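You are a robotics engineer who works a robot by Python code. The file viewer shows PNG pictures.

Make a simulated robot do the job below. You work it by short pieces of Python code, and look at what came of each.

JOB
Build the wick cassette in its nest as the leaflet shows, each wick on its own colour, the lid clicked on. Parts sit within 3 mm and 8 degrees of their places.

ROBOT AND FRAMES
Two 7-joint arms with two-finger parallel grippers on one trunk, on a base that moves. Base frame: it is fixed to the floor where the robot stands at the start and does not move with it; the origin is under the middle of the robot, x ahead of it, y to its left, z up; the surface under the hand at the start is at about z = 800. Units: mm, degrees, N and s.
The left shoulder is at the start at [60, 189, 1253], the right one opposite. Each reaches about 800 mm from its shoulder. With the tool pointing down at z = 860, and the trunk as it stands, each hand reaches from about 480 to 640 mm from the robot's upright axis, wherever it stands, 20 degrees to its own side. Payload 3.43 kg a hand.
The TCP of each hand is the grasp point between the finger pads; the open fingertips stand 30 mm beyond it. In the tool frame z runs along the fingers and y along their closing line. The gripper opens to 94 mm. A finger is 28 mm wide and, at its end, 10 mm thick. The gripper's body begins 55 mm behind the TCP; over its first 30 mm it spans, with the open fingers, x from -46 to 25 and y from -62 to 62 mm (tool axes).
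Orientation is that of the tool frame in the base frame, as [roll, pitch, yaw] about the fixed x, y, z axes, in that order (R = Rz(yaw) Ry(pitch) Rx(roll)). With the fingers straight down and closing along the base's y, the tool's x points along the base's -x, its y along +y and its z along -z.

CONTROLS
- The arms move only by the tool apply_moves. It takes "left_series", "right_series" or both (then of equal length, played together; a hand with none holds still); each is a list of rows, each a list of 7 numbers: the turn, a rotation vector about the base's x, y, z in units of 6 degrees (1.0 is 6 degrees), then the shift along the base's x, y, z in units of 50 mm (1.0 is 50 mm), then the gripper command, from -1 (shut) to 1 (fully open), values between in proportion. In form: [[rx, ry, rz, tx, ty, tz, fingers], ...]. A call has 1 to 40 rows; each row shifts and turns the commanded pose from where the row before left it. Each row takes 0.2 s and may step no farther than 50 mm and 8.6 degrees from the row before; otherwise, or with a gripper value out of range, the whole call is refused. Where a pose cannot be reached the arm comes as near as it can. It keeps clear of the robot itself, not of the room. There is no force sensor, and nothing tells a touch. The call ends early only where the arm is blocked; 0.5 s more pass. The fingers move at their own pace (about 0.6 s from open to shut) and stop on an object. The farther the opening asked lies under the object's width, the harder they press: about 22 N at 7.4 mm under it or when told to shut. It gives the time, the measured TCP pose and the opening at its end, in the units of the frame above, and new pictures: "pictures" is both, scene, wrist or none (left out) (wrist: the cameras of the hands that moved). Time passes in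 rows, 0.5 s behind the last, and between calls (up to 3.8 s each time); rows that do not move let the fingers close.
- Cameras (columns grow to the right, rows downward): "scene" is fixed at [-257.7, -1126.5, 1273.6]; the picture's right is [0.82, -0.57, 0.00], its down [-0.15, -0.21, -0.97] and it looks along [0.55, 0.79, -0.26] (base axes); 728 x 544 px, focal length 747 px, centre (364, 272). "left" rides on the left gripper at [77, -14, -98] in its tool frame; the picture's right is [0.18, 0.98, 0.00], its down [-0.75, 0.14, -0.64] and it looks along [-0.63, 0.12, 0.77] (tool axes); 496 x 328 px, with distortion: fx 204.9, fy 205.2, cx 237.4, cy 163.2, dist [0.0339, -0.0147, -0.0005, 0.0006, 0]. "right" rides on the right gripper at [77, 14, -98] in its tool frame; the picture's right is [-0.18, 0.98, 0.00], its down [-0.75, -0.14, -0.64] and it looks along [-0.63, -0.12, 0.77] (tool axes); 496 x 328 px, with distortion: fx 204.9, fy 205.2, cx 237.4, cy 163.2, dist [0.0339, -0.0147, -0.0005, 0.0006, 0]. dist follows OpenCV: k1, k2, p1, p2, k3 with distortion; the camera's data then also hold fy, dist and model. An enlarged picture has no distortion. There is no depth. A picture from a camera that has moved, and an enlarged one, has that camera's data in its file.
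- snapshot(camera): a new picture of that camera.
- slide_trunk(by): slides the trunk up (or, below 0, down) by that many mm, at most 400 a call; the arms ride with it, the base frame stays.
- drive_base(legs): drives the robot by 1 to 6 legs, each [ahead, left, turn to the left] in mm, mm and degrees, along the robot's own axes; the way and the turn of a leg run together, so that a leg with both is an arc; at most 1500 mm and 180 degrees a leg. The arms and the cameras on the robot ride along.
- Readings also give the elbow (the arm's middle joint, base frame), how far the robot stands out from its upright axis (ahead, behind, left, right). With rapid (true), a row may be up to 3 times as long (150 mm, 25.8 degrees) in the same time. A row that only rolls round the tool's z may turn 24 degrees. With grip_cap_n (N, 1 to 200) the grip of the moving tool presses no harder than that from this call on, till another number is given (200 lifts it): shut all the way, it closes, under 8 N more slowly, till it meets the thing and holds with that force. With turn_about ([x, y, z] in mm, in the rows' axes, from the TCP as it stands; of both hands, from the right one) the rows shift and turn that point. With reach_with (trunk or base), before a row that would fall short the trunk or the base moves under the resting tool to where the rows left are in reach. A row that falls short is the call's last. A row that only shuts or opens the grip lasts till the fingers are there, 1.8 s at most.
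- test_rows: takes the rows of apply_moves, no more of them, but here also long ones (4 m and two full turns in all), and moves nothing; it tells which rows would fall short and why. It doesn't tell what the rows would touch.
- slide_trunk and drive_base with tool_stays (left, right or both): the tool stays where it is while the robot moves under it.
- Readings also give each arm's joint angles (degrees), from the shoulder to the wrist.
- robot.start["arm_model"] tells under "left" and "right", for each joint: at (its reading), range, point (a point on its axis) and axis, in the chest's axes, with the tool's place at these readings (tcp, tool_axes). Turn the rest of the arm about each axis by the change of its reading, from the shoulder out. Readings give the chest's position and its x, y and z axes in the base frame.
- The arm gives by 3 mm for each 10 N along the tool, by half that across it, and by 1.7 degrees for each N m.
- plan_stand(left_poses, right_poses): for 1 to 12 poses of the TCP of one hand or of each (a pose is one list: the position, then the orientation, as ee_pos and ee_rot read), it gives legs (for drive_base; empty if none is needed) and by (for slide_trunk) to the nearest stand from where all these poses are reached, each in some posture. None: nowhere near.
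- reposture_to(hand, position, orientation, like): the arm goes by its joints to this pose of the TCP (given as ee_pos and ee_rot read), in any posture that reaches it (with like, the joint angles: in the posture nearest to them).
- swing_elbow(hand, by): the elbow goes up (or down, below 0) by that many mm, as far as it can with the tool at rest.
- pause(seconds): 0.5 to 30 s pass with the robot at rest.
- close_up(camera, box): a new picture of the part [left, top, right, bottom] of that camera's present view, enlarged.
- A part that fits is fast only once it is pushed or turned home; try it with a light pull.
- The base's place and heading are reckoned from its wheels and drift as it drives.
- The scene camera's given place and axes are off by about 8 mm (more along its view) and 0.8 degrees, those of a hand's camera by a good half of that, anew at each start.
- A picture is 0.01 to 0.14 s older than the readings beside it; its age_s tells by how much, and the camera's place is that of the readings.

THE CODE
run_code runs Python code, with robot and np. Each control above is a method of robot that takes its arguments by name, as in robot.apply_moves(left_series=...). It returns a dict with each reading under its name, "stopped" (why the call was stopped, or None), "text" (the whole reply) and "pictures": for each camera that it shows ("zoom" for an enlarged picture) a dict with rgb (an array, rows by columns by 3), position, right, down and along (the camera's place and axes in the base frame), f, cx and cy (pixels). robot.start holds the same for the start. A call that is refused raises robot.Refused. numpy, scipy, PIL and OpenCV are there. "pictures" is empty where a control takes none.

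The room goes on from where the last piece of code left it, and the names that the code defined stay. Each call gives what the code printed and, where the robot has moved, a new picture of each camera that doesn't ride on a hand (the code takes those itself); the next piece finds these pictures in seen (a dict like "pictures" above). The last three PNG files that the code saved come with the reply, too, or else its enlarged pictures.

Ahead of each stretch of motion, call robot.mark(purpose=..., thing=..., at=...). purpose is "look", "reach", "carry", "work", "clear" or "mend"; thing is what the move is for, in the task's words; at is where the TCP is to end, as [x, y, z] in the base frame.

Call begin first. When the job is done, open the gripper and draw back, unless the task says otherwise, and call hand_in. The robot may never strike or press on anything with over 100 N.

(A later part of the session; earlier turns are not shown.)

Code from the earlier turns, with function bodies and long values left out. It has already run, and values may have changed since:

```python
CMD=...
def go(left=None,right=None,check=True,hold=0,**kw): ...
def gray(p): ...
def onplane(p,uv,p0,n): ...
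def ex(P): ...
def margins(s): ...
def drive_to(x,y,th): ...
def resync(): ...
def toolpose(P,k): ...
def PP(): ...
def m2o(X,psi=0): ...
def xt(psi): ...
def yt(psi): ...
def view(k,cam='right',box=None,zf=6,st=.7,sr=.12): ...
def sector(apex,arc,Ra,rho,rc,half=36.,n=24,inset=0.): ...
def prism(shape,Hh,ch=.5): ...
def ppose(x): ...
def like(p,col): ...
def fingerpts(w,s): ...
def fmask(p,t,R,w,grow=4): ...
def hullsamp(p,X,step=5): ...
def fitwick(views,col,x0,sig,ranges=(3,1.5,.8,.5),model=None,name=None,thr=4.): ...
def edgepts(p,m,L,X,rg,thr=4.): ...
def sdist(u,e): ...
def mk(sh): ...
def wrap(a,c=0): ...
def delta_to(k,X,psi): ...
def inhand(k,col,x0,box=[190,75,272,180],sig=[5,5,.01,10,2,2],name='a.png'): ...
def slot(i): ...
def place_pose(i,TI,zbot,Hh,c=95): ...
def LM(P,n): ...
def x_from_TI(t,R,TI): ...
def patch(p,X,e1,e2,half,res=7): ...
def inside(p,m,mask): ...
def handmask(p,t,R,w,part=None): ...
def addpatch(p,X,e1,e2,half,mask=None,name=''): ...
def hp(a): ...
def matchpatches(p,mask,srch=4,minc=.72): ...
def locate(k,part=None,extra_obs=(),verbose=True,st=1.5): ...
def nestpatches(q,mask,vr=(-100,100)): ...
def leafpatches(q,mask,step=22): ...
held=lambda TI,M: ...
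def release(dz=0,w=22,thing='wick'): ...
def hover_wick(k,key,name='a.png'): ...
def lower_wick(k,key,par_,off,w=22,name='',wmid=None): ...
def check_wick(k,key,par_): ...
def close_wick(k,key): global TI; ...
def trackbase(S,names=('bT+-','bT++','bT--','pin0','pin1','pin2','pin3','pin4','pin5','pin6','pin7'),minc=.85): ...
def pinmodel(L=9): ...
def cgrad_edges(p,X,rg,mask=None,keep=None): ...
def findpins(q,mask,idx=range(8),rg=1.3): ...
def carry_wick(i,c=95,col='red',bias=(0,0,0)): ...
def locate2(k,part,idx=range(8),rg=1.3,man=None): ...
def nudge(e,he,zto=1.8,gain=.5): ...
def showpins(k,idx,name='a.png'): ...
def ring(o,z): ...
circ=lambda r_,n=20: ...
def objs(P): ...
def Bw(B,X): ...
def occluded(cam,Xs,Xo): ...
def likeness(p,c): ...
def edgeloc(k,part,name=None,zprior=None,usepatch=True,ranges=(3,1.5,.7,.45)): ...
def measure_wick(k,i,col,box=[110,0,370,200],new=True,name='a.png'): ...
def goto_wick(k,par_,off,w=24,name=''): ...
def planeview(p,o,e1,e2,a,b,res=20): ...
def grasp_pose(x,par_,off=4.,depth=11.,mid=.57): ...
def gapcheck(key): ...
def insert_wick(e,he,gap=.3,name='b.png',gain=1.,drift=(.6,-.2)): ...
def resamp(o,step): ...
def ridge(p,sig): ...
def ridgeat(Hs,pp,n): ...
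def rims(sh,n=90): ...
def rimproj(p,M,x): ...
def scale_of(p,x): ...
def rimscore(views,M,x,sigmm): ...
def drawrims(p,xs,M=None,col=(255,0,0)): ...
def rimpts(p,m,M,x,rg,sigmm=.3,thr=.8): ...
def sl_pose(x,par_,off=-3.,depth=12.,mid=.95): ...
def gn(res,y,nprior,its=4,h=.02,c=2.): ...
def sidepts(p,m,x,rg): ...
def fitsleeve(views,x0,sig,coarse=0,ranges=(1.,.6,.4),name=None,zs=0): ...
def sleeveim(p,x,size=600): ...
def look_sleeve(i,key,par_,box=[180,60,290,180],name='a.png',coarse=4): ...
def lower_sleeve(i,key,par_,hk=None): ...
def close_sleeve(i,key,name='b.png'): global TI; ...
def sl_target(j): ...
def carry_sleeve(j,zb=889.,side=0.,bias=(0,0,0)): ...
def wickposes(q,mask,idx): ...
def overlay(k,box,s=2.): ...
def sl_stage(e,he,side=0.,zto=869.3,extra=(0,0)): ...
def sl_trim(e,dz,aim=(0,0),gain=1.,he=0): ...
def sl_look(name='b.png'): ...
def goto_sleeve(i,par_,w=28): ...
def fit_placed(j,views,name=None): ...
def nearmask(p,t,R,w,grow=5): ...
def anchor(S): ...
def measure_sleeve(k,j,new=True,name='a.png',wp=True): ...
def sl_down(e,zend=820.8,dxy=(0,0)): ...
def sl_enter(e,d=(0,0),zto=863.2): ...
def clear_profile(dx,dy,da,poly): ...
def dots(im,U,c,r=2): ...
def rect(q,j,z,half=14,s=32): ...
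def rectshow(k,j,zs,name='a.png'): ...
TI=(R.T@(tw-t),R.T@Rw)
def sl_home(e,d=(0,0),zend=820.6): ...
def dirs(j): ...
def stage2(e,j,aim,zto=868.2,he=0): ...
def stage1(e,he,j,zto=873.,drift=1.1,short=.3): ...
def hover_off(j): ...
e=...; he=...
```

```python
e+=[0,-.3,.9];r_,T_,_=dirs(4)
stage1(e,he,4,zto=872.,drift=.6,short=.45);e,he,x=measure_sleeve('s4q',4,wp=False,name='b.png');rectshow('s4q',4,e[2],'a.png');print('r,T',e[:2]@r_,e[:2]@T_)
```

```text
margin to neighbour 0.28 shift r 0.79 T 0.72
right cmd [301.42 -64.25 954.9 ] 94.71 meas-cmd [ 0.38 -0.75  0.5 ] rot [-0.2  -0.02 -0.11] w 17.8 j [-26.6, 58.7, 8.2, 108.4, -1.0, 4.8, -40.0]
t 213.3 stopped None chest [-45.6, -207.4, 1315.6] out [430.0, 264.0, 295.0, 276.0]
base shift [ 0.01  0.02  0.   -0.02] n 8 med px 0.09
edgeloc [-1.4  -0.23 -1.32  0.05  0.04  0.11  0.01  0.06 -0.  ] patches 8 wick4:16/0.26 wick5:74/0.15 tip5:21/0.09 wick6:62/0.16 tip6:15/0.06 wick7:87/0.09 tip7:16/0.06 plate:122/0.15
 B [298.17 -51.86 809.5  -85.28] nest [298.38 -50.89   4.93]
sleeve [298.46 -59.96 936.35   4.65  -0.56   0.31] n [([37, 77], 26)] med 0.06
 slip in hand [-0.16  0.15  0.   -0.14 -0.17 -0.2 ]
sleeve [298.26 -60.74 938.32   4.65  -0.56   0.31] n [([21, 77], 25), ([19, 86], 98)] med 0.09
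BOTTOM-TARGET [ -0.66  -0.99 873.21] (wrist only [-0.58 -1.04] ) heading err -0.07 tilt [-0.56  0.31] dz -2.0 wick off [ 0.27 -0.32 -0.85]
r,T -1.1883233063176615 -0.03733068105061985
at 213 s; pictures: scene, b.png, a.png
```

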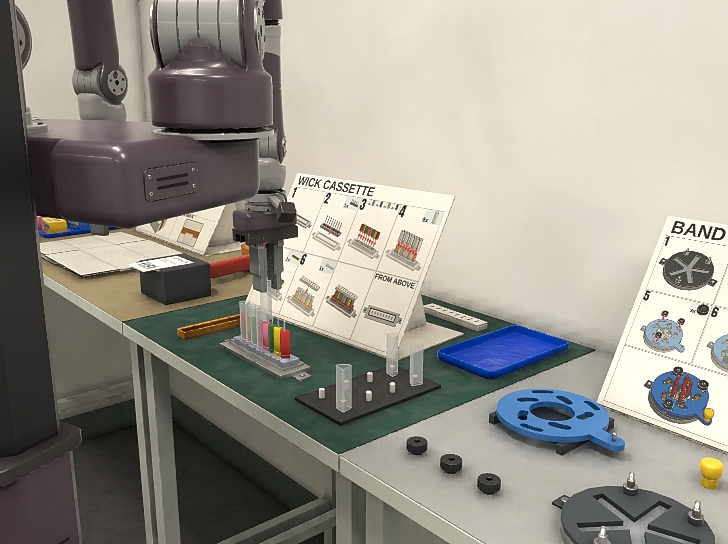

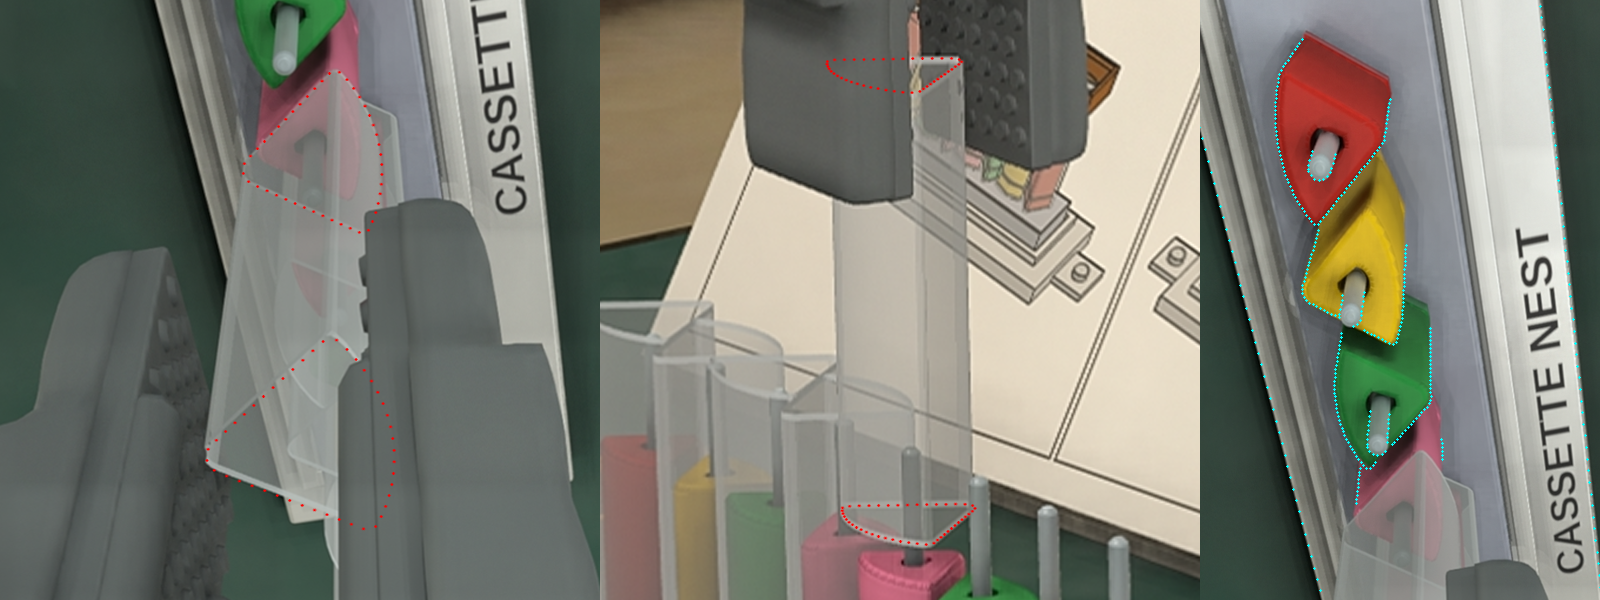

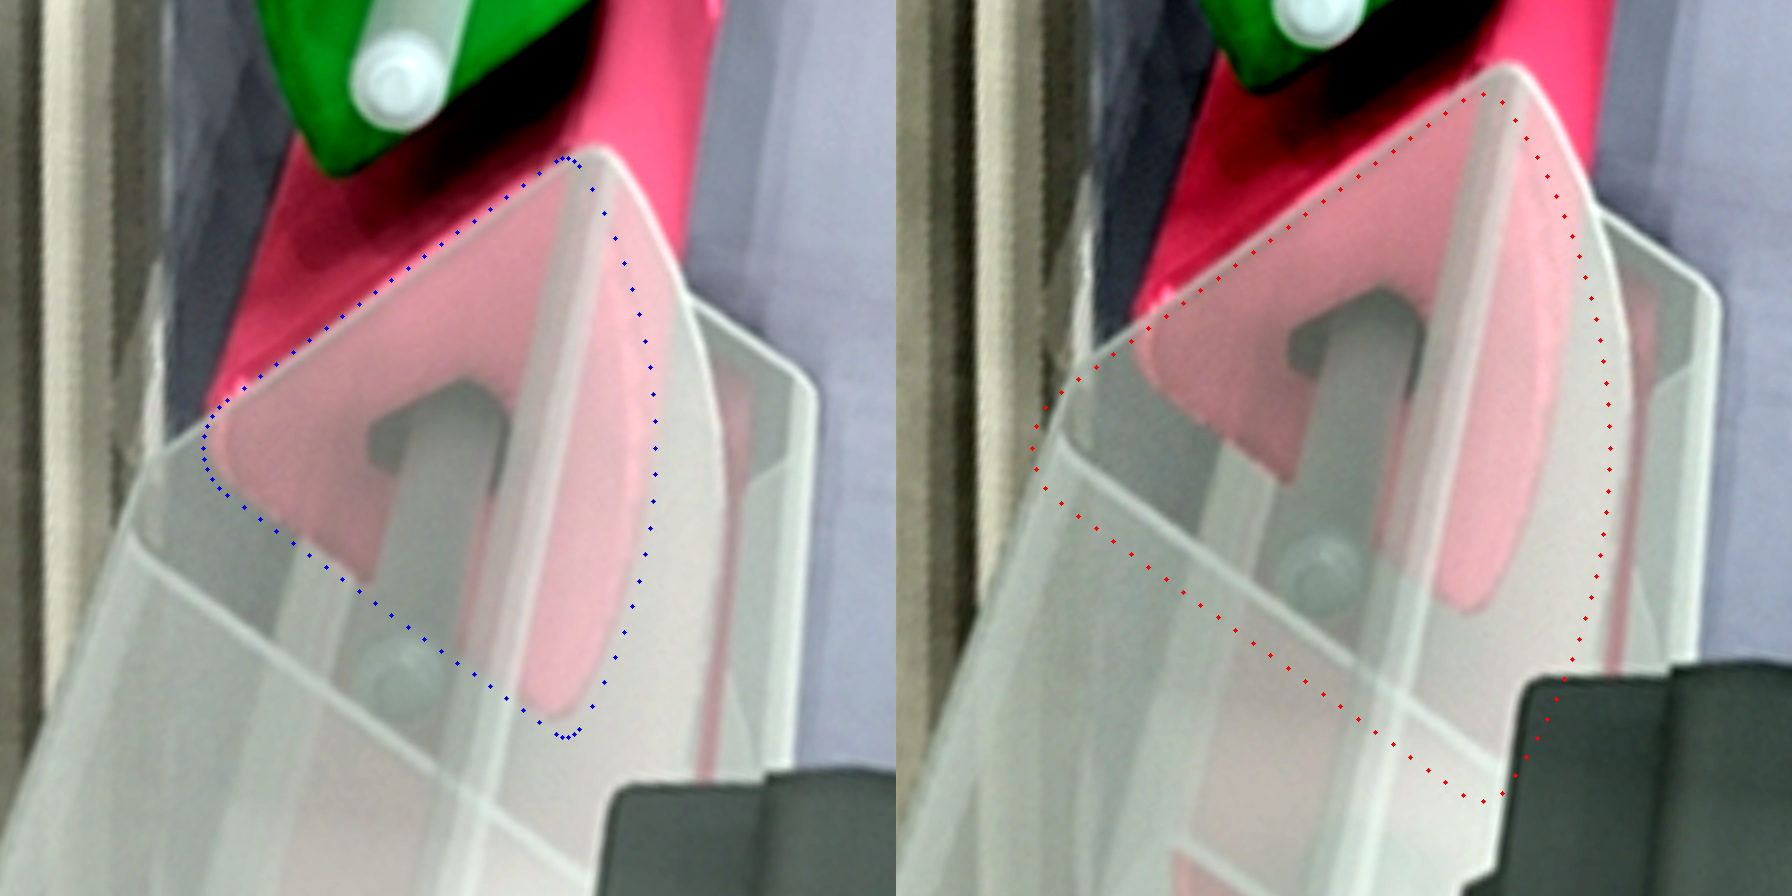

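```python
stage2(e,4,np.array([.35,-.2]),zto=867.9)
e,he,x=measure_sleeve('s4r',4,wp=False,name='b.png');rectshow('s4r',4,e[2],'a.png');print('r,T',e[:2]@r_,e[:2]@T_)
```

```text
shift r 1.23 T -0.36
right cmd [302.43 -63.46 949.59] 94.71 meas-cmd [-1.63 -0.74  0.71] rot [-0.21  0.08 -0.11] w 17.8 j [-26.7, 59.6, 8.3, 107.6, -1.1, 4.7, -39.8]
t 214.2 stopped None chest [-45.7, -207.4, 1315.6] out [431.0, 264.0, 295.0, 276.0]
base shift [ 0.01  0.03  0.   -0.  ] n 11 med px 0.09
edgeloc [-0.43 -0.88 -1.15  0.06  0.01  0.09  0.02  0.04  0.01] patches 8 wick4:11/0.26 wick5:73/0.15 tip5:21/0.08 wick6:62/0.15 tip6:15/0.06 wick7:87/0.08 tip7:16/0.05 plate:125/0.16
 B [298.21 -51.79 809.5  -85.27] nest [298.38 -50.89   4.93]
sleeve [298.51 -59.29 931.61   4.49  -0.53   0.39] n [([39, 73], 24)] med 0.05
 slip in hand [-0.17  0.18 -0.   -0.29 -0.13 -0.17]
sleeve [298.3  -60.04 933.46   4.49  -0.53   0.39] n [([23, 70], 26), ([20, 84], 101)] med 0.09
BOTTOM-TARGET [ -0.76  -0.32 868.36] (wrist only [-0.64 -0.33] ) heading err -0.25 tilt [-0.53  0.39] dz -1.8 wick off [ 0.27 -0.32 -0.85]
r,T -0.701874873183629 0.4293585948509348
at 214 s; pictures: scene, b.png, a.png
```

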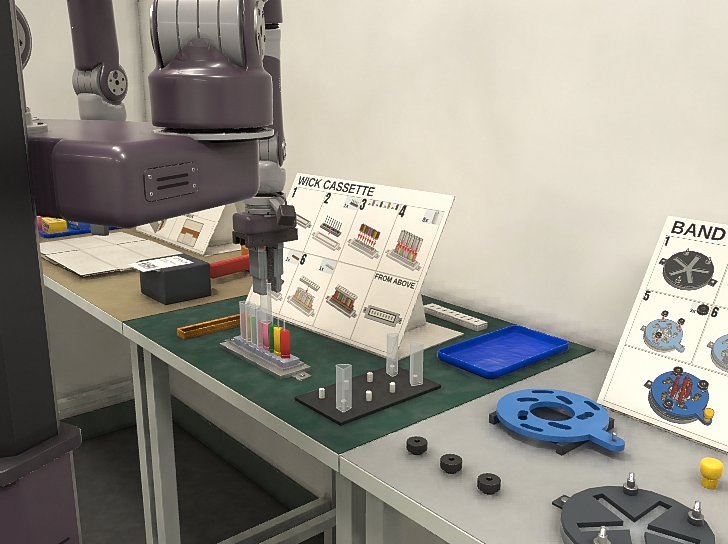

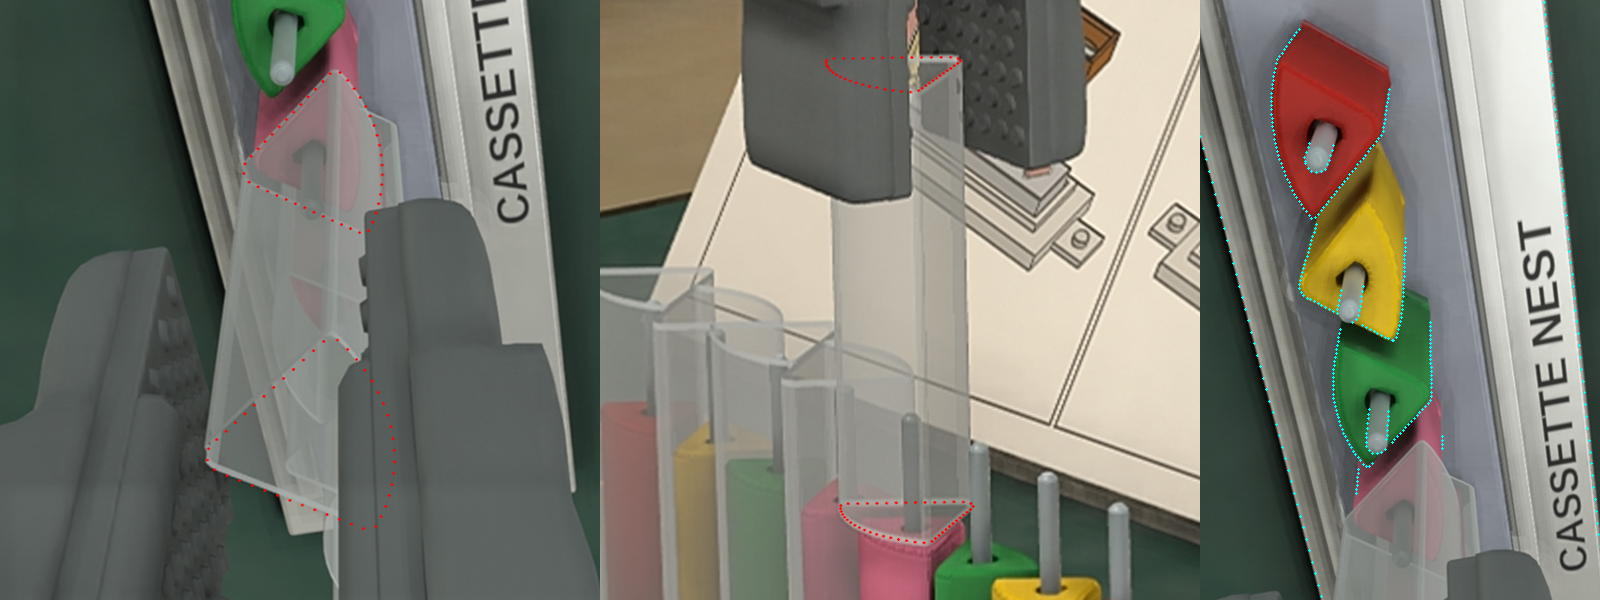

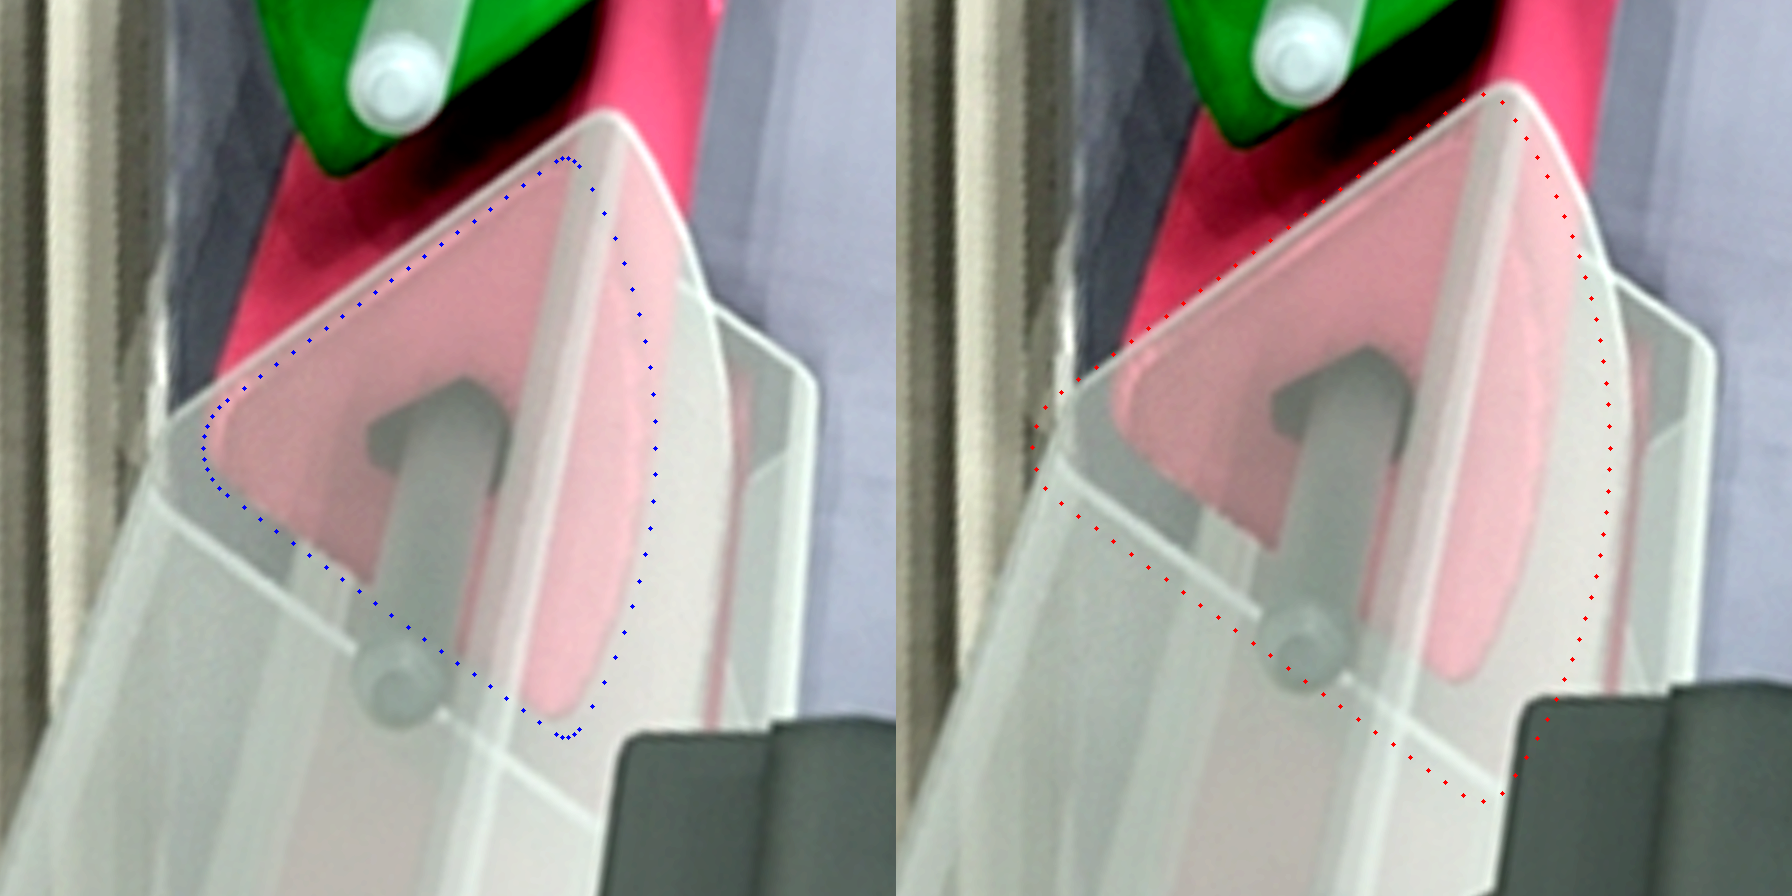

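```python
c=CMD['right'];go(right=[(c['p']+[1.0,.05,-.5],c['psi'],0,1.8)],ease=False)
e,he,x=measure_sleeve('s4s',4,wp=False,name='b.png');rectshow('s4s',4,e[2],'a.png');print('r,T',e[:2]@r_,e[:2]@T_)
```

```text
right cmd [303.43 -63.41 949.09] 94.71 meas-cmd [ 0.17 -2.19  0.41] rot [-0.2  -0.02 -0.11] w 17.8 j [-26.3, 59.7, 8.3, 107.4, -1.2, 4.6, -40.2]
t 215.4 stopped None chest [-45.7, -207.4, 1315.6] out [432.0, 264.0, 295.0, 276.0]
base shift [-0.01 -0.03  0.    0.  ] n 10 med px 0.07
edgeloc [-0.88  0.84 -1.22  0.09  0.05  0.1  -0.01 -0.02 -0.  ] patches 8 wick3:5/0.08 wick4:13/0.24 wick5:67/0.15 tip5:17/0.08 wick6:62/0.16 tip6:16/0.07 wick7:87/0.08 tip7:16/0.06 plate:128/0.16
 B [298.19 -51.84 809.5  -85.27] nest [298.38 -50.89   4.93]
sleeve [300.52 -59.78 930.3    4.54  -0.45   0.39] n [([36, 74], 27)] med 0.05
 slip in hand [-0.12  0.15 -0.   -0.24 -0.1  -0.12]
sleeve [300.25 -60.57 932.18   4.54  -0.45   0.39] n [([21, 68], 23), ([19, 79], 98)] med 0.07
BOTTOM-TARGET [  1.22  -0.72 867.07] (wrist only [ 1.37 -0.77] ) heading err -0.19 tilt [-0.45  0.39] dz -2.0 wick off [ 0.27 -0.32 -0.85]
r,T 0.12505604791272248 -1.4057587990327325
at 215 s; pictures: scene, b.png, a.png
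```

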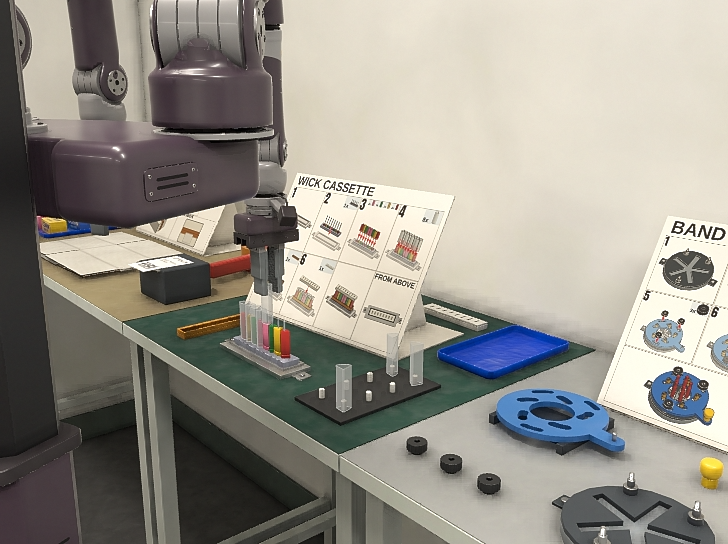

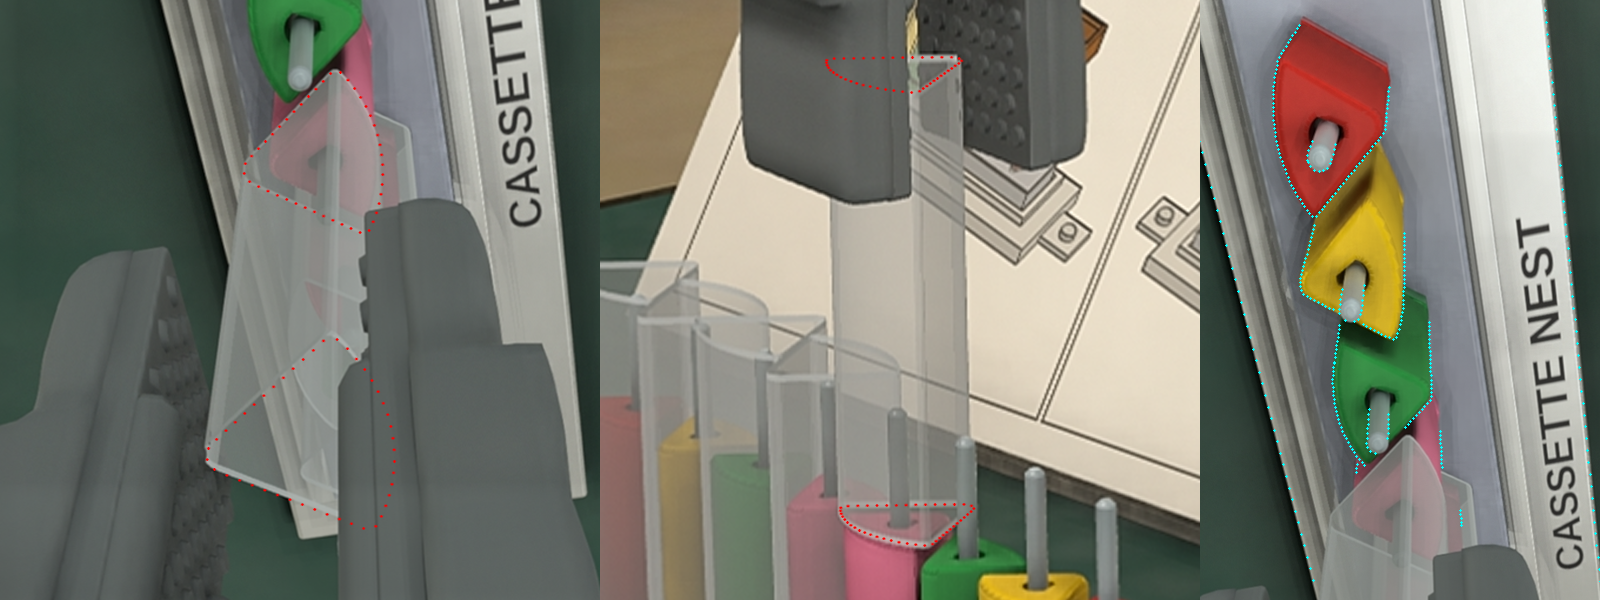

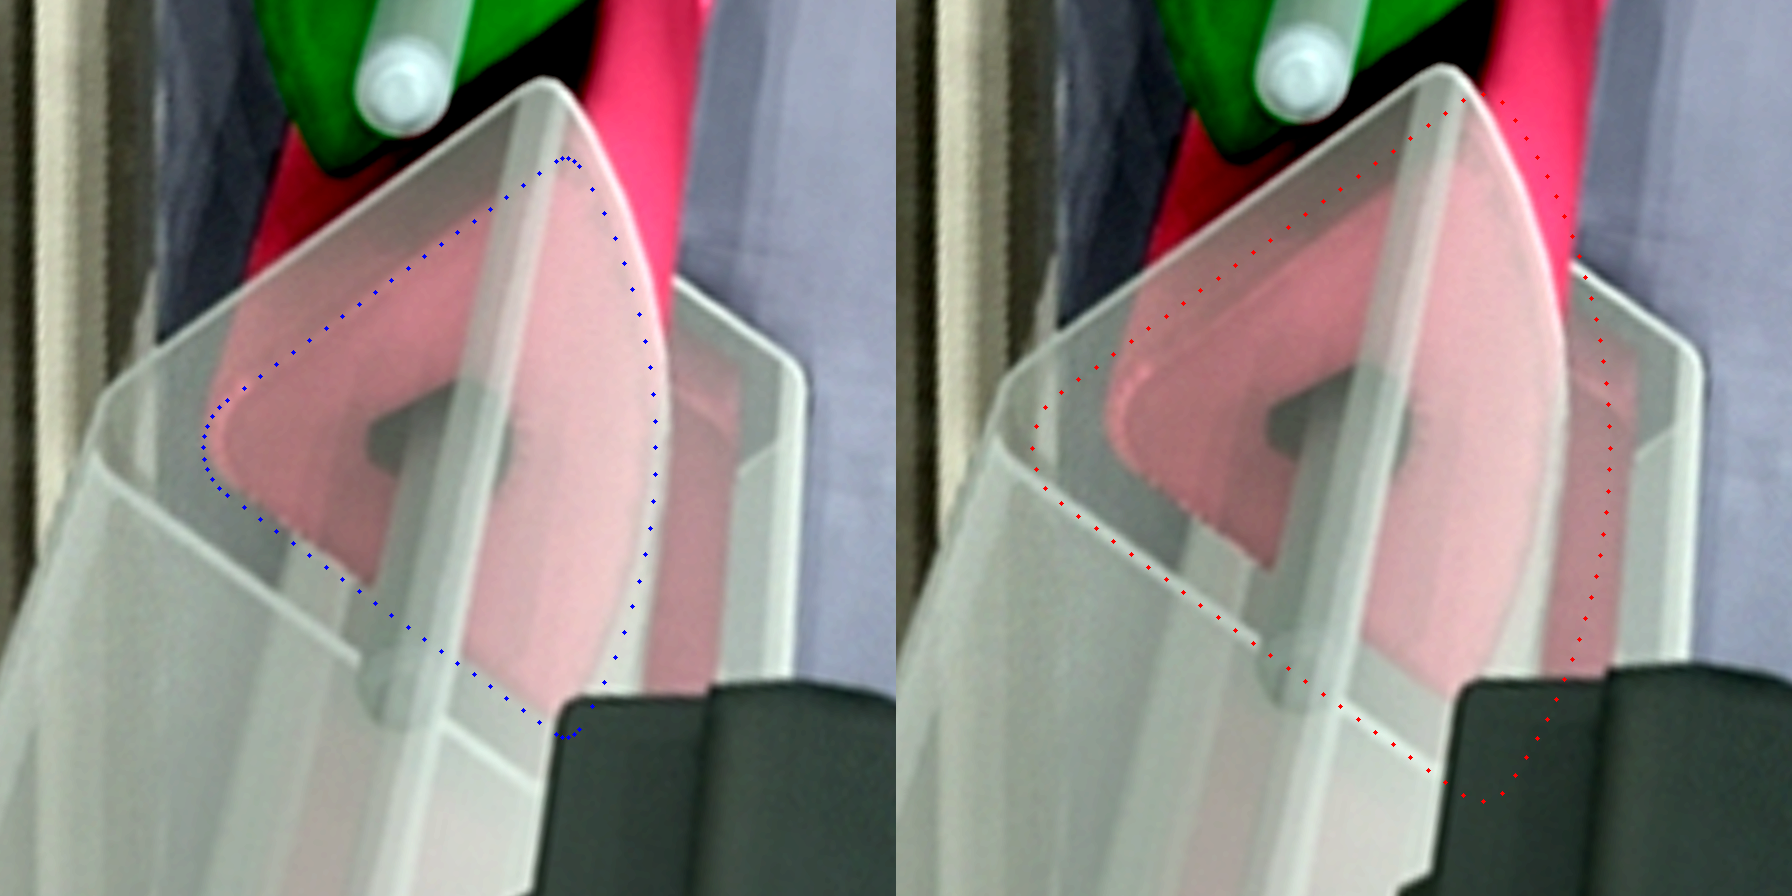

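```python
c=CMD['right'];go(right=[(c['p']+np.r_[.75*T_,.2],c['psi'],0,1.8)],ease=False)
e,he,x=measure_sleeve('s4t',4,wp=False,name='b.png');rectshow('s4t',4,e[2],'a.png');print('r,T',e[:2]@r_,e[:2]@T_)
```

```text
right cmd [302.82 -62.97 949.29] 94.71 meas-cmd [ 0.18 -1.93  0.01] rot [-0.2  -0.02 -0.21] w 17.8 j [-26.5, 59.7, 8.3, 107.4, -1.2, 4.7, -39.9]
t 215.9 stopped None chest [-45.7, -207.4, 1315.6] out [432.0, 264.0, 295.0, 276.0]
base shift [ 0.01 -0.    0.   -0.  ] n 11 med px 0.05
edgeloc [-0.44 -0.09 -1.04  0.08  0.03  0.17 -0.01  0.05 -0.02] patches 8 wick3:5/0.09 wick4:14/0.24 wick5:68/0.15 tip5:17/0.08 wick6:62/0.16 tip6:16/0.08 wick7:87/0.08 tip7:16/0.07 plate:129/0.15
 B [298.19 -51.78 809.5  -85.29] nest [298.38 -50.89   4.93]
sleeve [300.55 -59.59 930.49   4.54  -0.44   0.4 ] n [([34, 74], 26)] med 0.05
 slip in hand [-0.09  0.13 -0.   -0.21 -0.08 -0.1 ]
sleeve [300.5  -60.41 932.4    4.54  -0.44   0.4 ] n [([27, 74], 27), ([19, 80], 110)] med 0.10
BOTTOM-TARGET [  1.45  -0.6  867.3 ] (wrist only [ 1.4  -0.53] ) heading err -0.16 tilt [-0.44  0.4 ] dz -1.8 wick off [ 0.27 -0.32 -0.85]
r,T 0.3585436515642476 -1.5257465903086174
at 216 s; pictures: scene, b.png, a.png
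```

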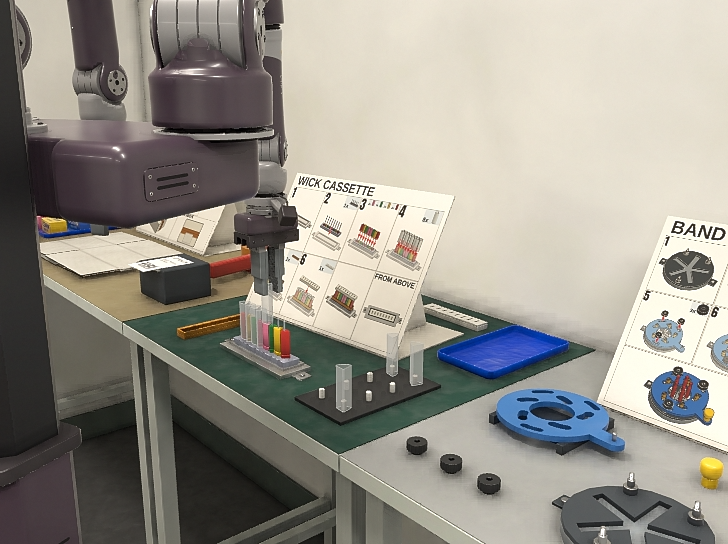

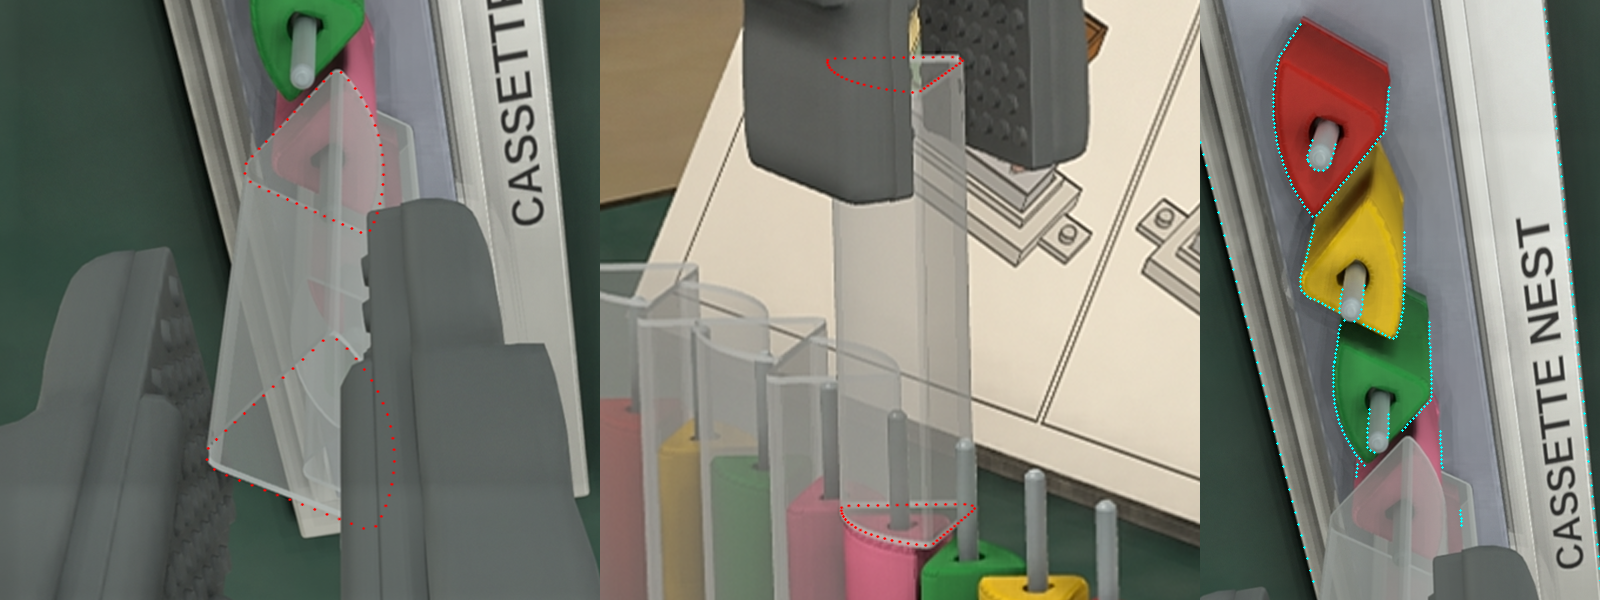

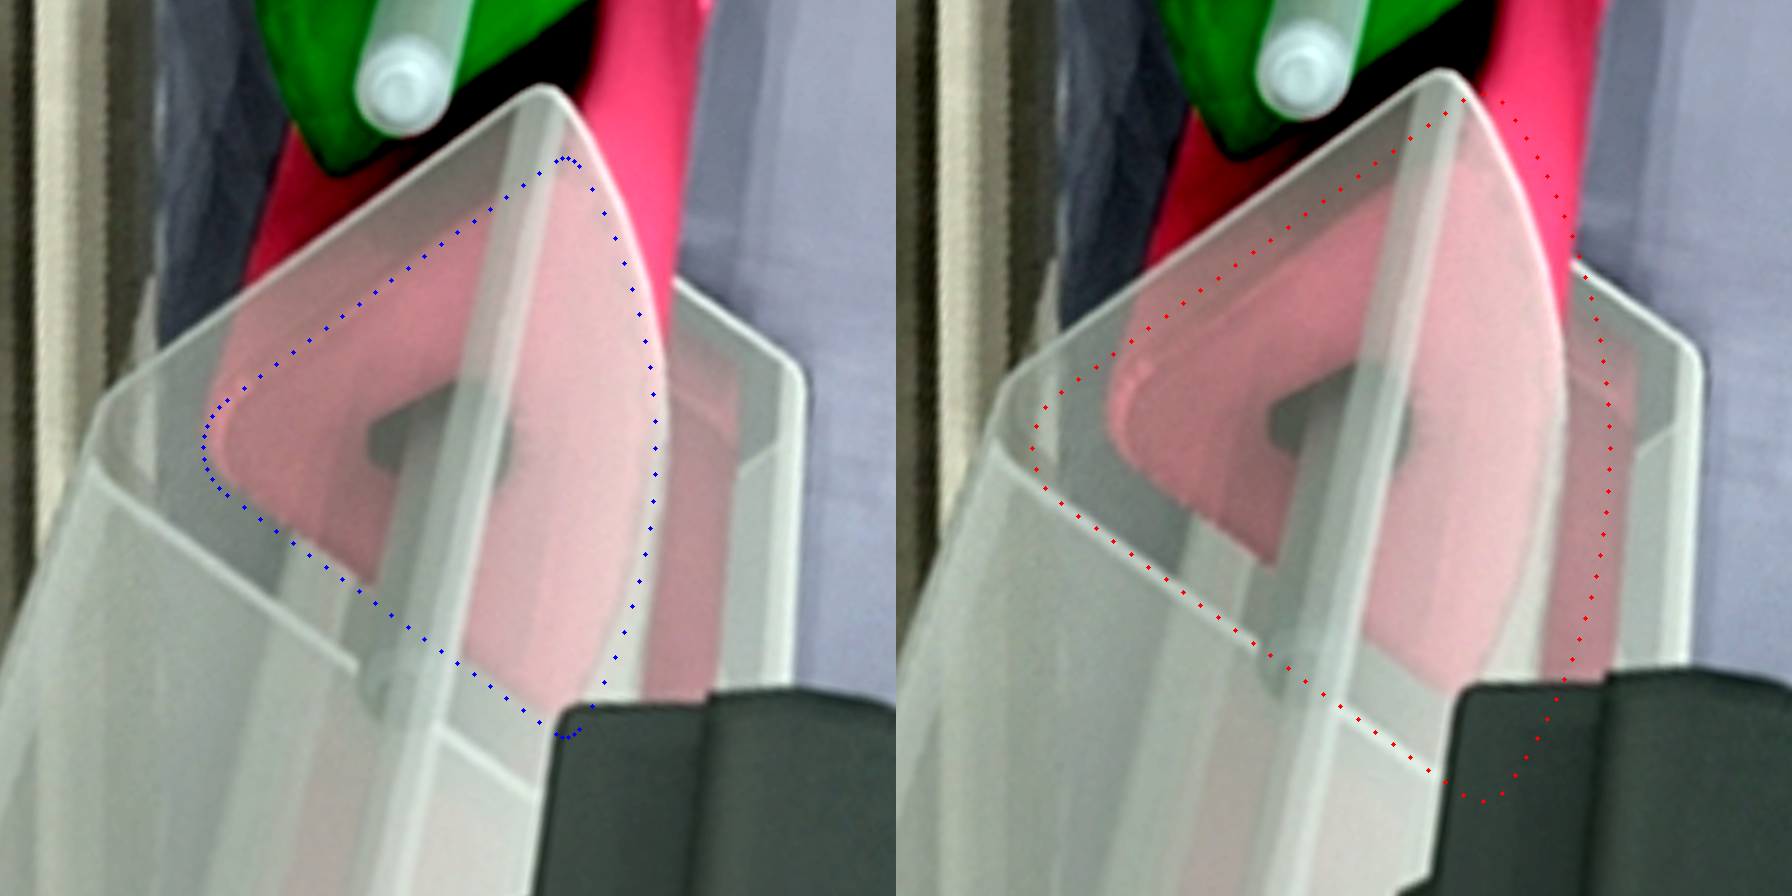

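```python
c=CMD['right'];go(right=[(c['p']+np.r_[1.05*T_-.25*r_,0],c['psi'],0,.4)],ease=False)
e,he,x=measure_sleeve('s4u',4,wp=False,name='b.png');rectshow('s4u',4,e[2],'a.png');print('r,T',e[:2]@r_,e[:2]@T_)
```

```text
right cmd [301.82 -62.56 949.29] 94.71 meas-cmd [-0.52 -2.44 -0.79] rot [-0.2  -0.02 -0.21] w 17.8 j [-26.6, 59.8, 8.4, 107.5, -1.2, 4.5, -39.8]
t 216.6 stopped None chest [-45.7, -207.4, 1315.6] out [431.0, 264.0, 295.0, 276.0]
base shift [0.01 0.02 0.   0.01] n 10 med px 0.06
edgeloc [-0.35  0.03 -1.14  0.08  0.04  0.16 -0.04 -0.04 -0.  ] patches 8 wick4:9/0.20 wick5:73/0.16 tip5:21/0.07 wick6:62/0.16 tip6:15/0.05 wick7:87/0.08 tip7:16/0.07 plate:126/0.15
 B [298.16 -51.81 809.5  -85.29] nest [298.38 -50.89   4.93]
sleeve [298.74 -59.51 929.78   4.42  -0.46   0.33] n [([38, 77], 25)] med 0.05
 slip in hand [-0.15  0.14 -0.   -0.32 -0.09 -0.17]
sleeve [298.54 -60.34 931.83   4.42  -0.46   0.33] n [([19, 76], 25), ([20, 86], 90)] med 0.08
BOTTOM-TARGET [ -0.39  -0.53 866.73] (wrist only [-0.31 -0.54] ) heading err -0.29 tilt [-0.46  0.33] dz -2.0 wick off [ 0.27 -0.32 -0.85]
r,T -0.65758166208673 0.013674461804124705
at 217 s; pictures: scene, b.png, a.png
```

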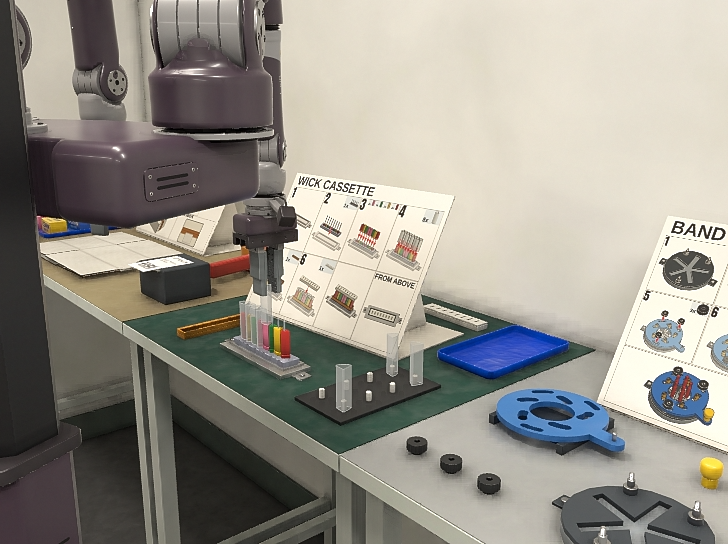

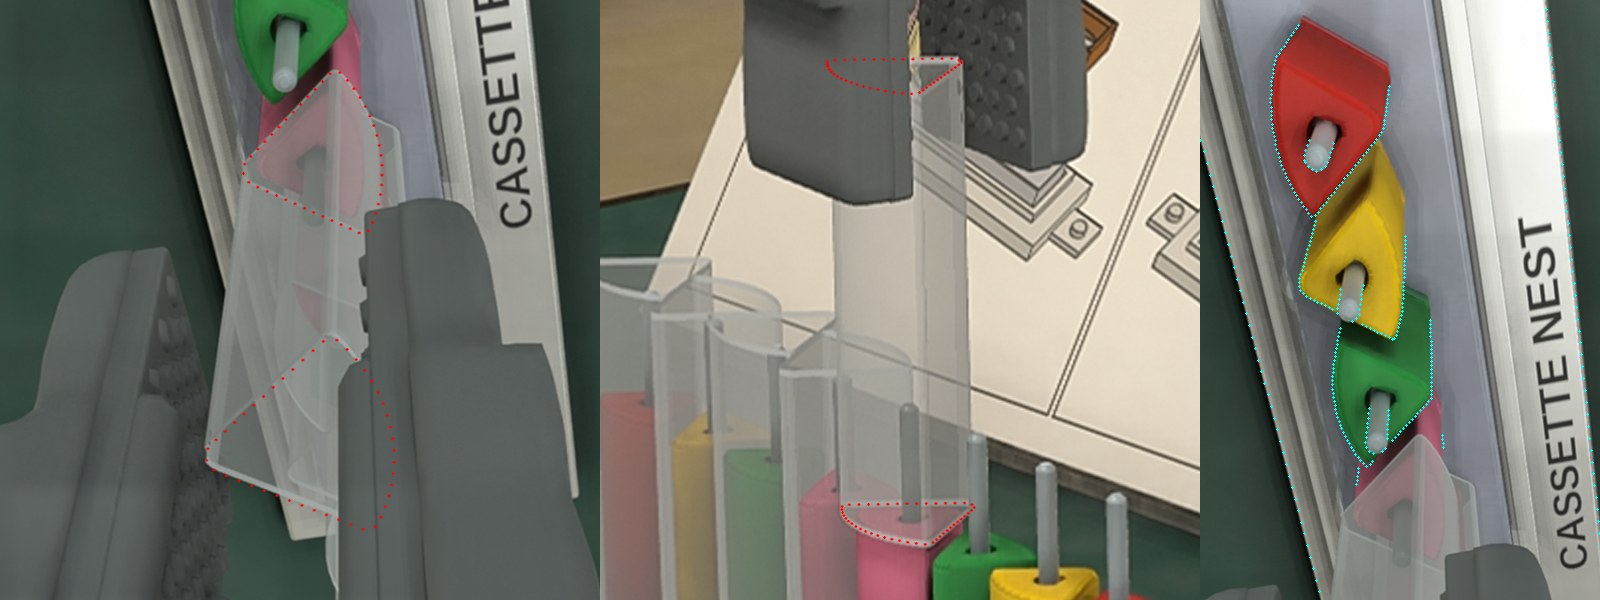

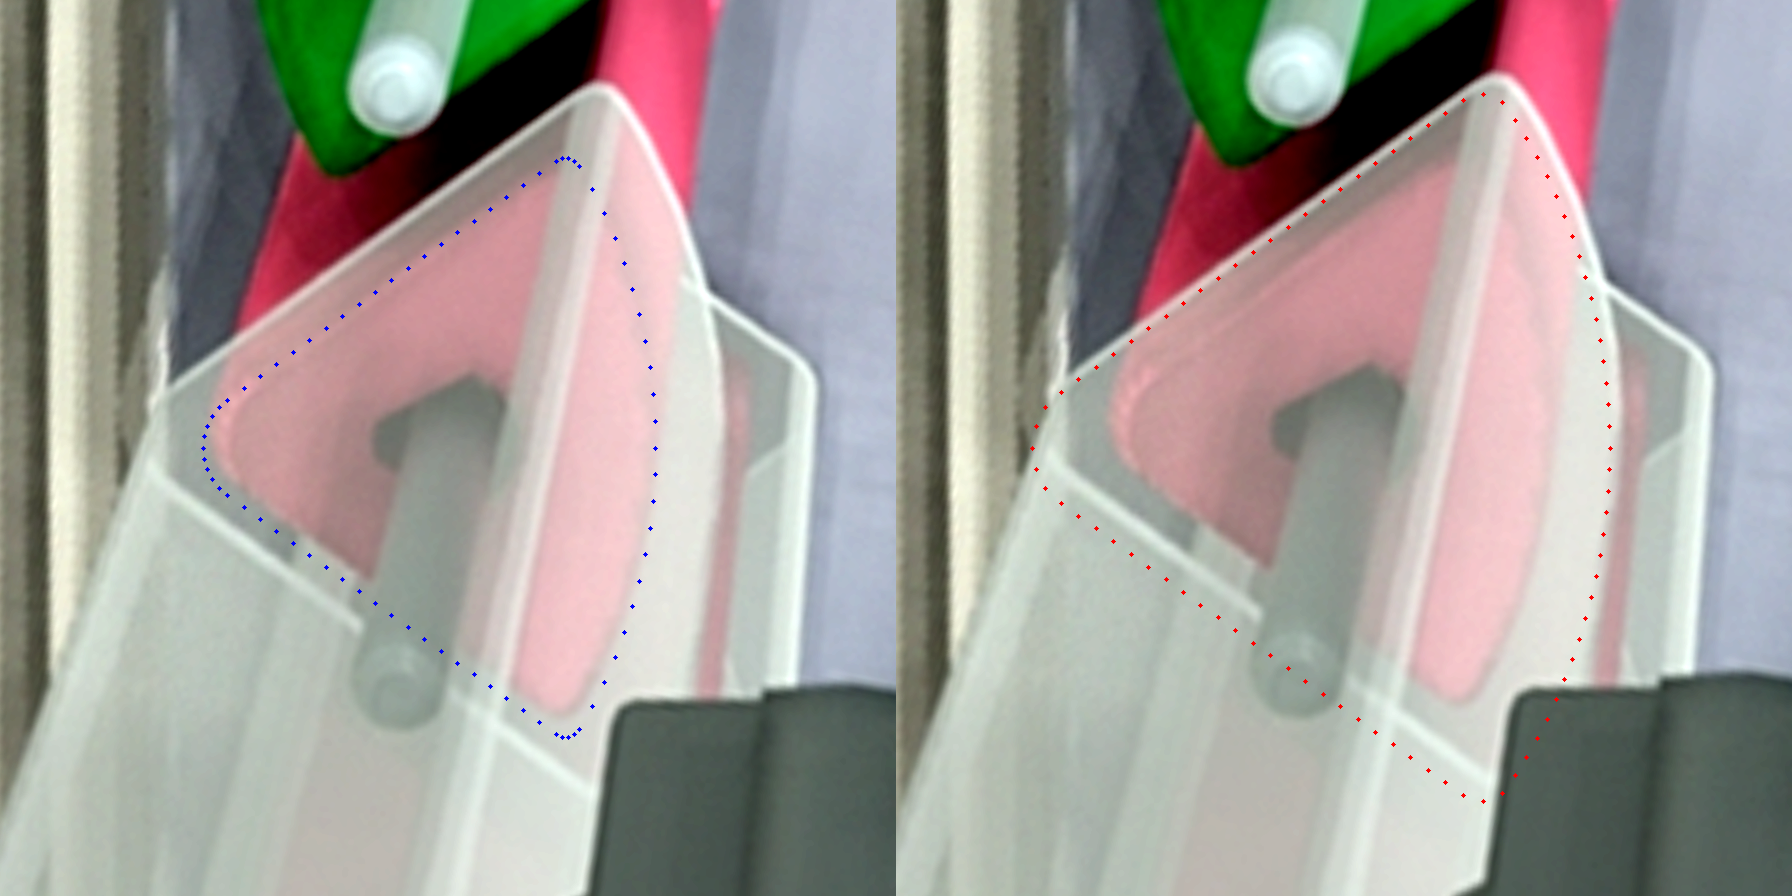

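```python
c=CMD['right'];go(right=[(c['p']+np.r_[.3*r_,-3.2],c['psi'],0,1.7)],ease=False)
e,he,x=measure_sleeve('s4v',4,wp=False,name='b.png');print('r,T',e[:2]@r_,e[:2]@T_)
if e[2]<865.3: sl_home(e,-.6*e[:2],zend=820.4);sl_look('a.png')
else: rectshow('s4v',4,e[2],'a.png')
```

```text
right cmd [301.99 -62.32 946.09] 94.71 meas-cmd [-0.69 -3.18 -0.89] rot [-0.2  -0.02 -0.11] w 17.8 j [-26.6, 60.3, 8.5, 107.0, -1.2, 4.3, -39.8]
t 217.4 stopped None chest [-45.7, -207.4, 1315.5] out [431.0, 264.0, 295.0, 276.0]
base shift [ 0.01  0.01  0.   -0.01] n 11 med px 0.03
edgeloc [-0.81  0.91  0.18  0.12  0.05  0.07  0.02  0.07  0.01] patches 7 wick4:7/0.14 wick5:73/0.17 tip5:22/0.06 wick6:62/0.15 tip6:15/0.04 wick7:87/0.09 tip7:16/0.06 plate:127/0.13
 B [298.18 -51.72 809.5  -85.29] nest [298.38 -50.89   4.93]
sleeve [298.96 -59.18 927.16   4.53  -0.43   0.39] n [([36, 72], 25)] med 0.05
 slip in hand [-0.1   0.17 -0.   -0.22 -0.11 -0.12]
sleeve [298.77 -60.07 929.45   4.53  -0.43   0.39] n [([17, 70], 24), ([22, 69], 89)] med 0.10
BOTTOM-TARGET [ -0.26  -0.32 864.34] (wrist only [-0.22 -0.53] ) heading err -0.18 tilt [-0.43  0.39] dz -2.6 wick off [ 0.27 -0.32 -0.85]
r,T -0.40705841072112803 0.026749572558855805
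right cmd [302.15 -62.13 902.14] 94.71 meas-cmd [-1.65 -1.07 -0.84] rot [-0.2  -0.02 -0.11] w 17.8 j [-26.7, 67.4, 9.5, 100.9, -2.0, 2.2, -38.9]
t 219.3 stopped None chest [-45.6, -207.3, 1315.6] out [435.0, 264.0, 295.0, 276.0]
base shift [-0.    0.42  0.    0.08] n 6 med px 0.15
at 219 s; pictures: scene, b.png, a.png
```

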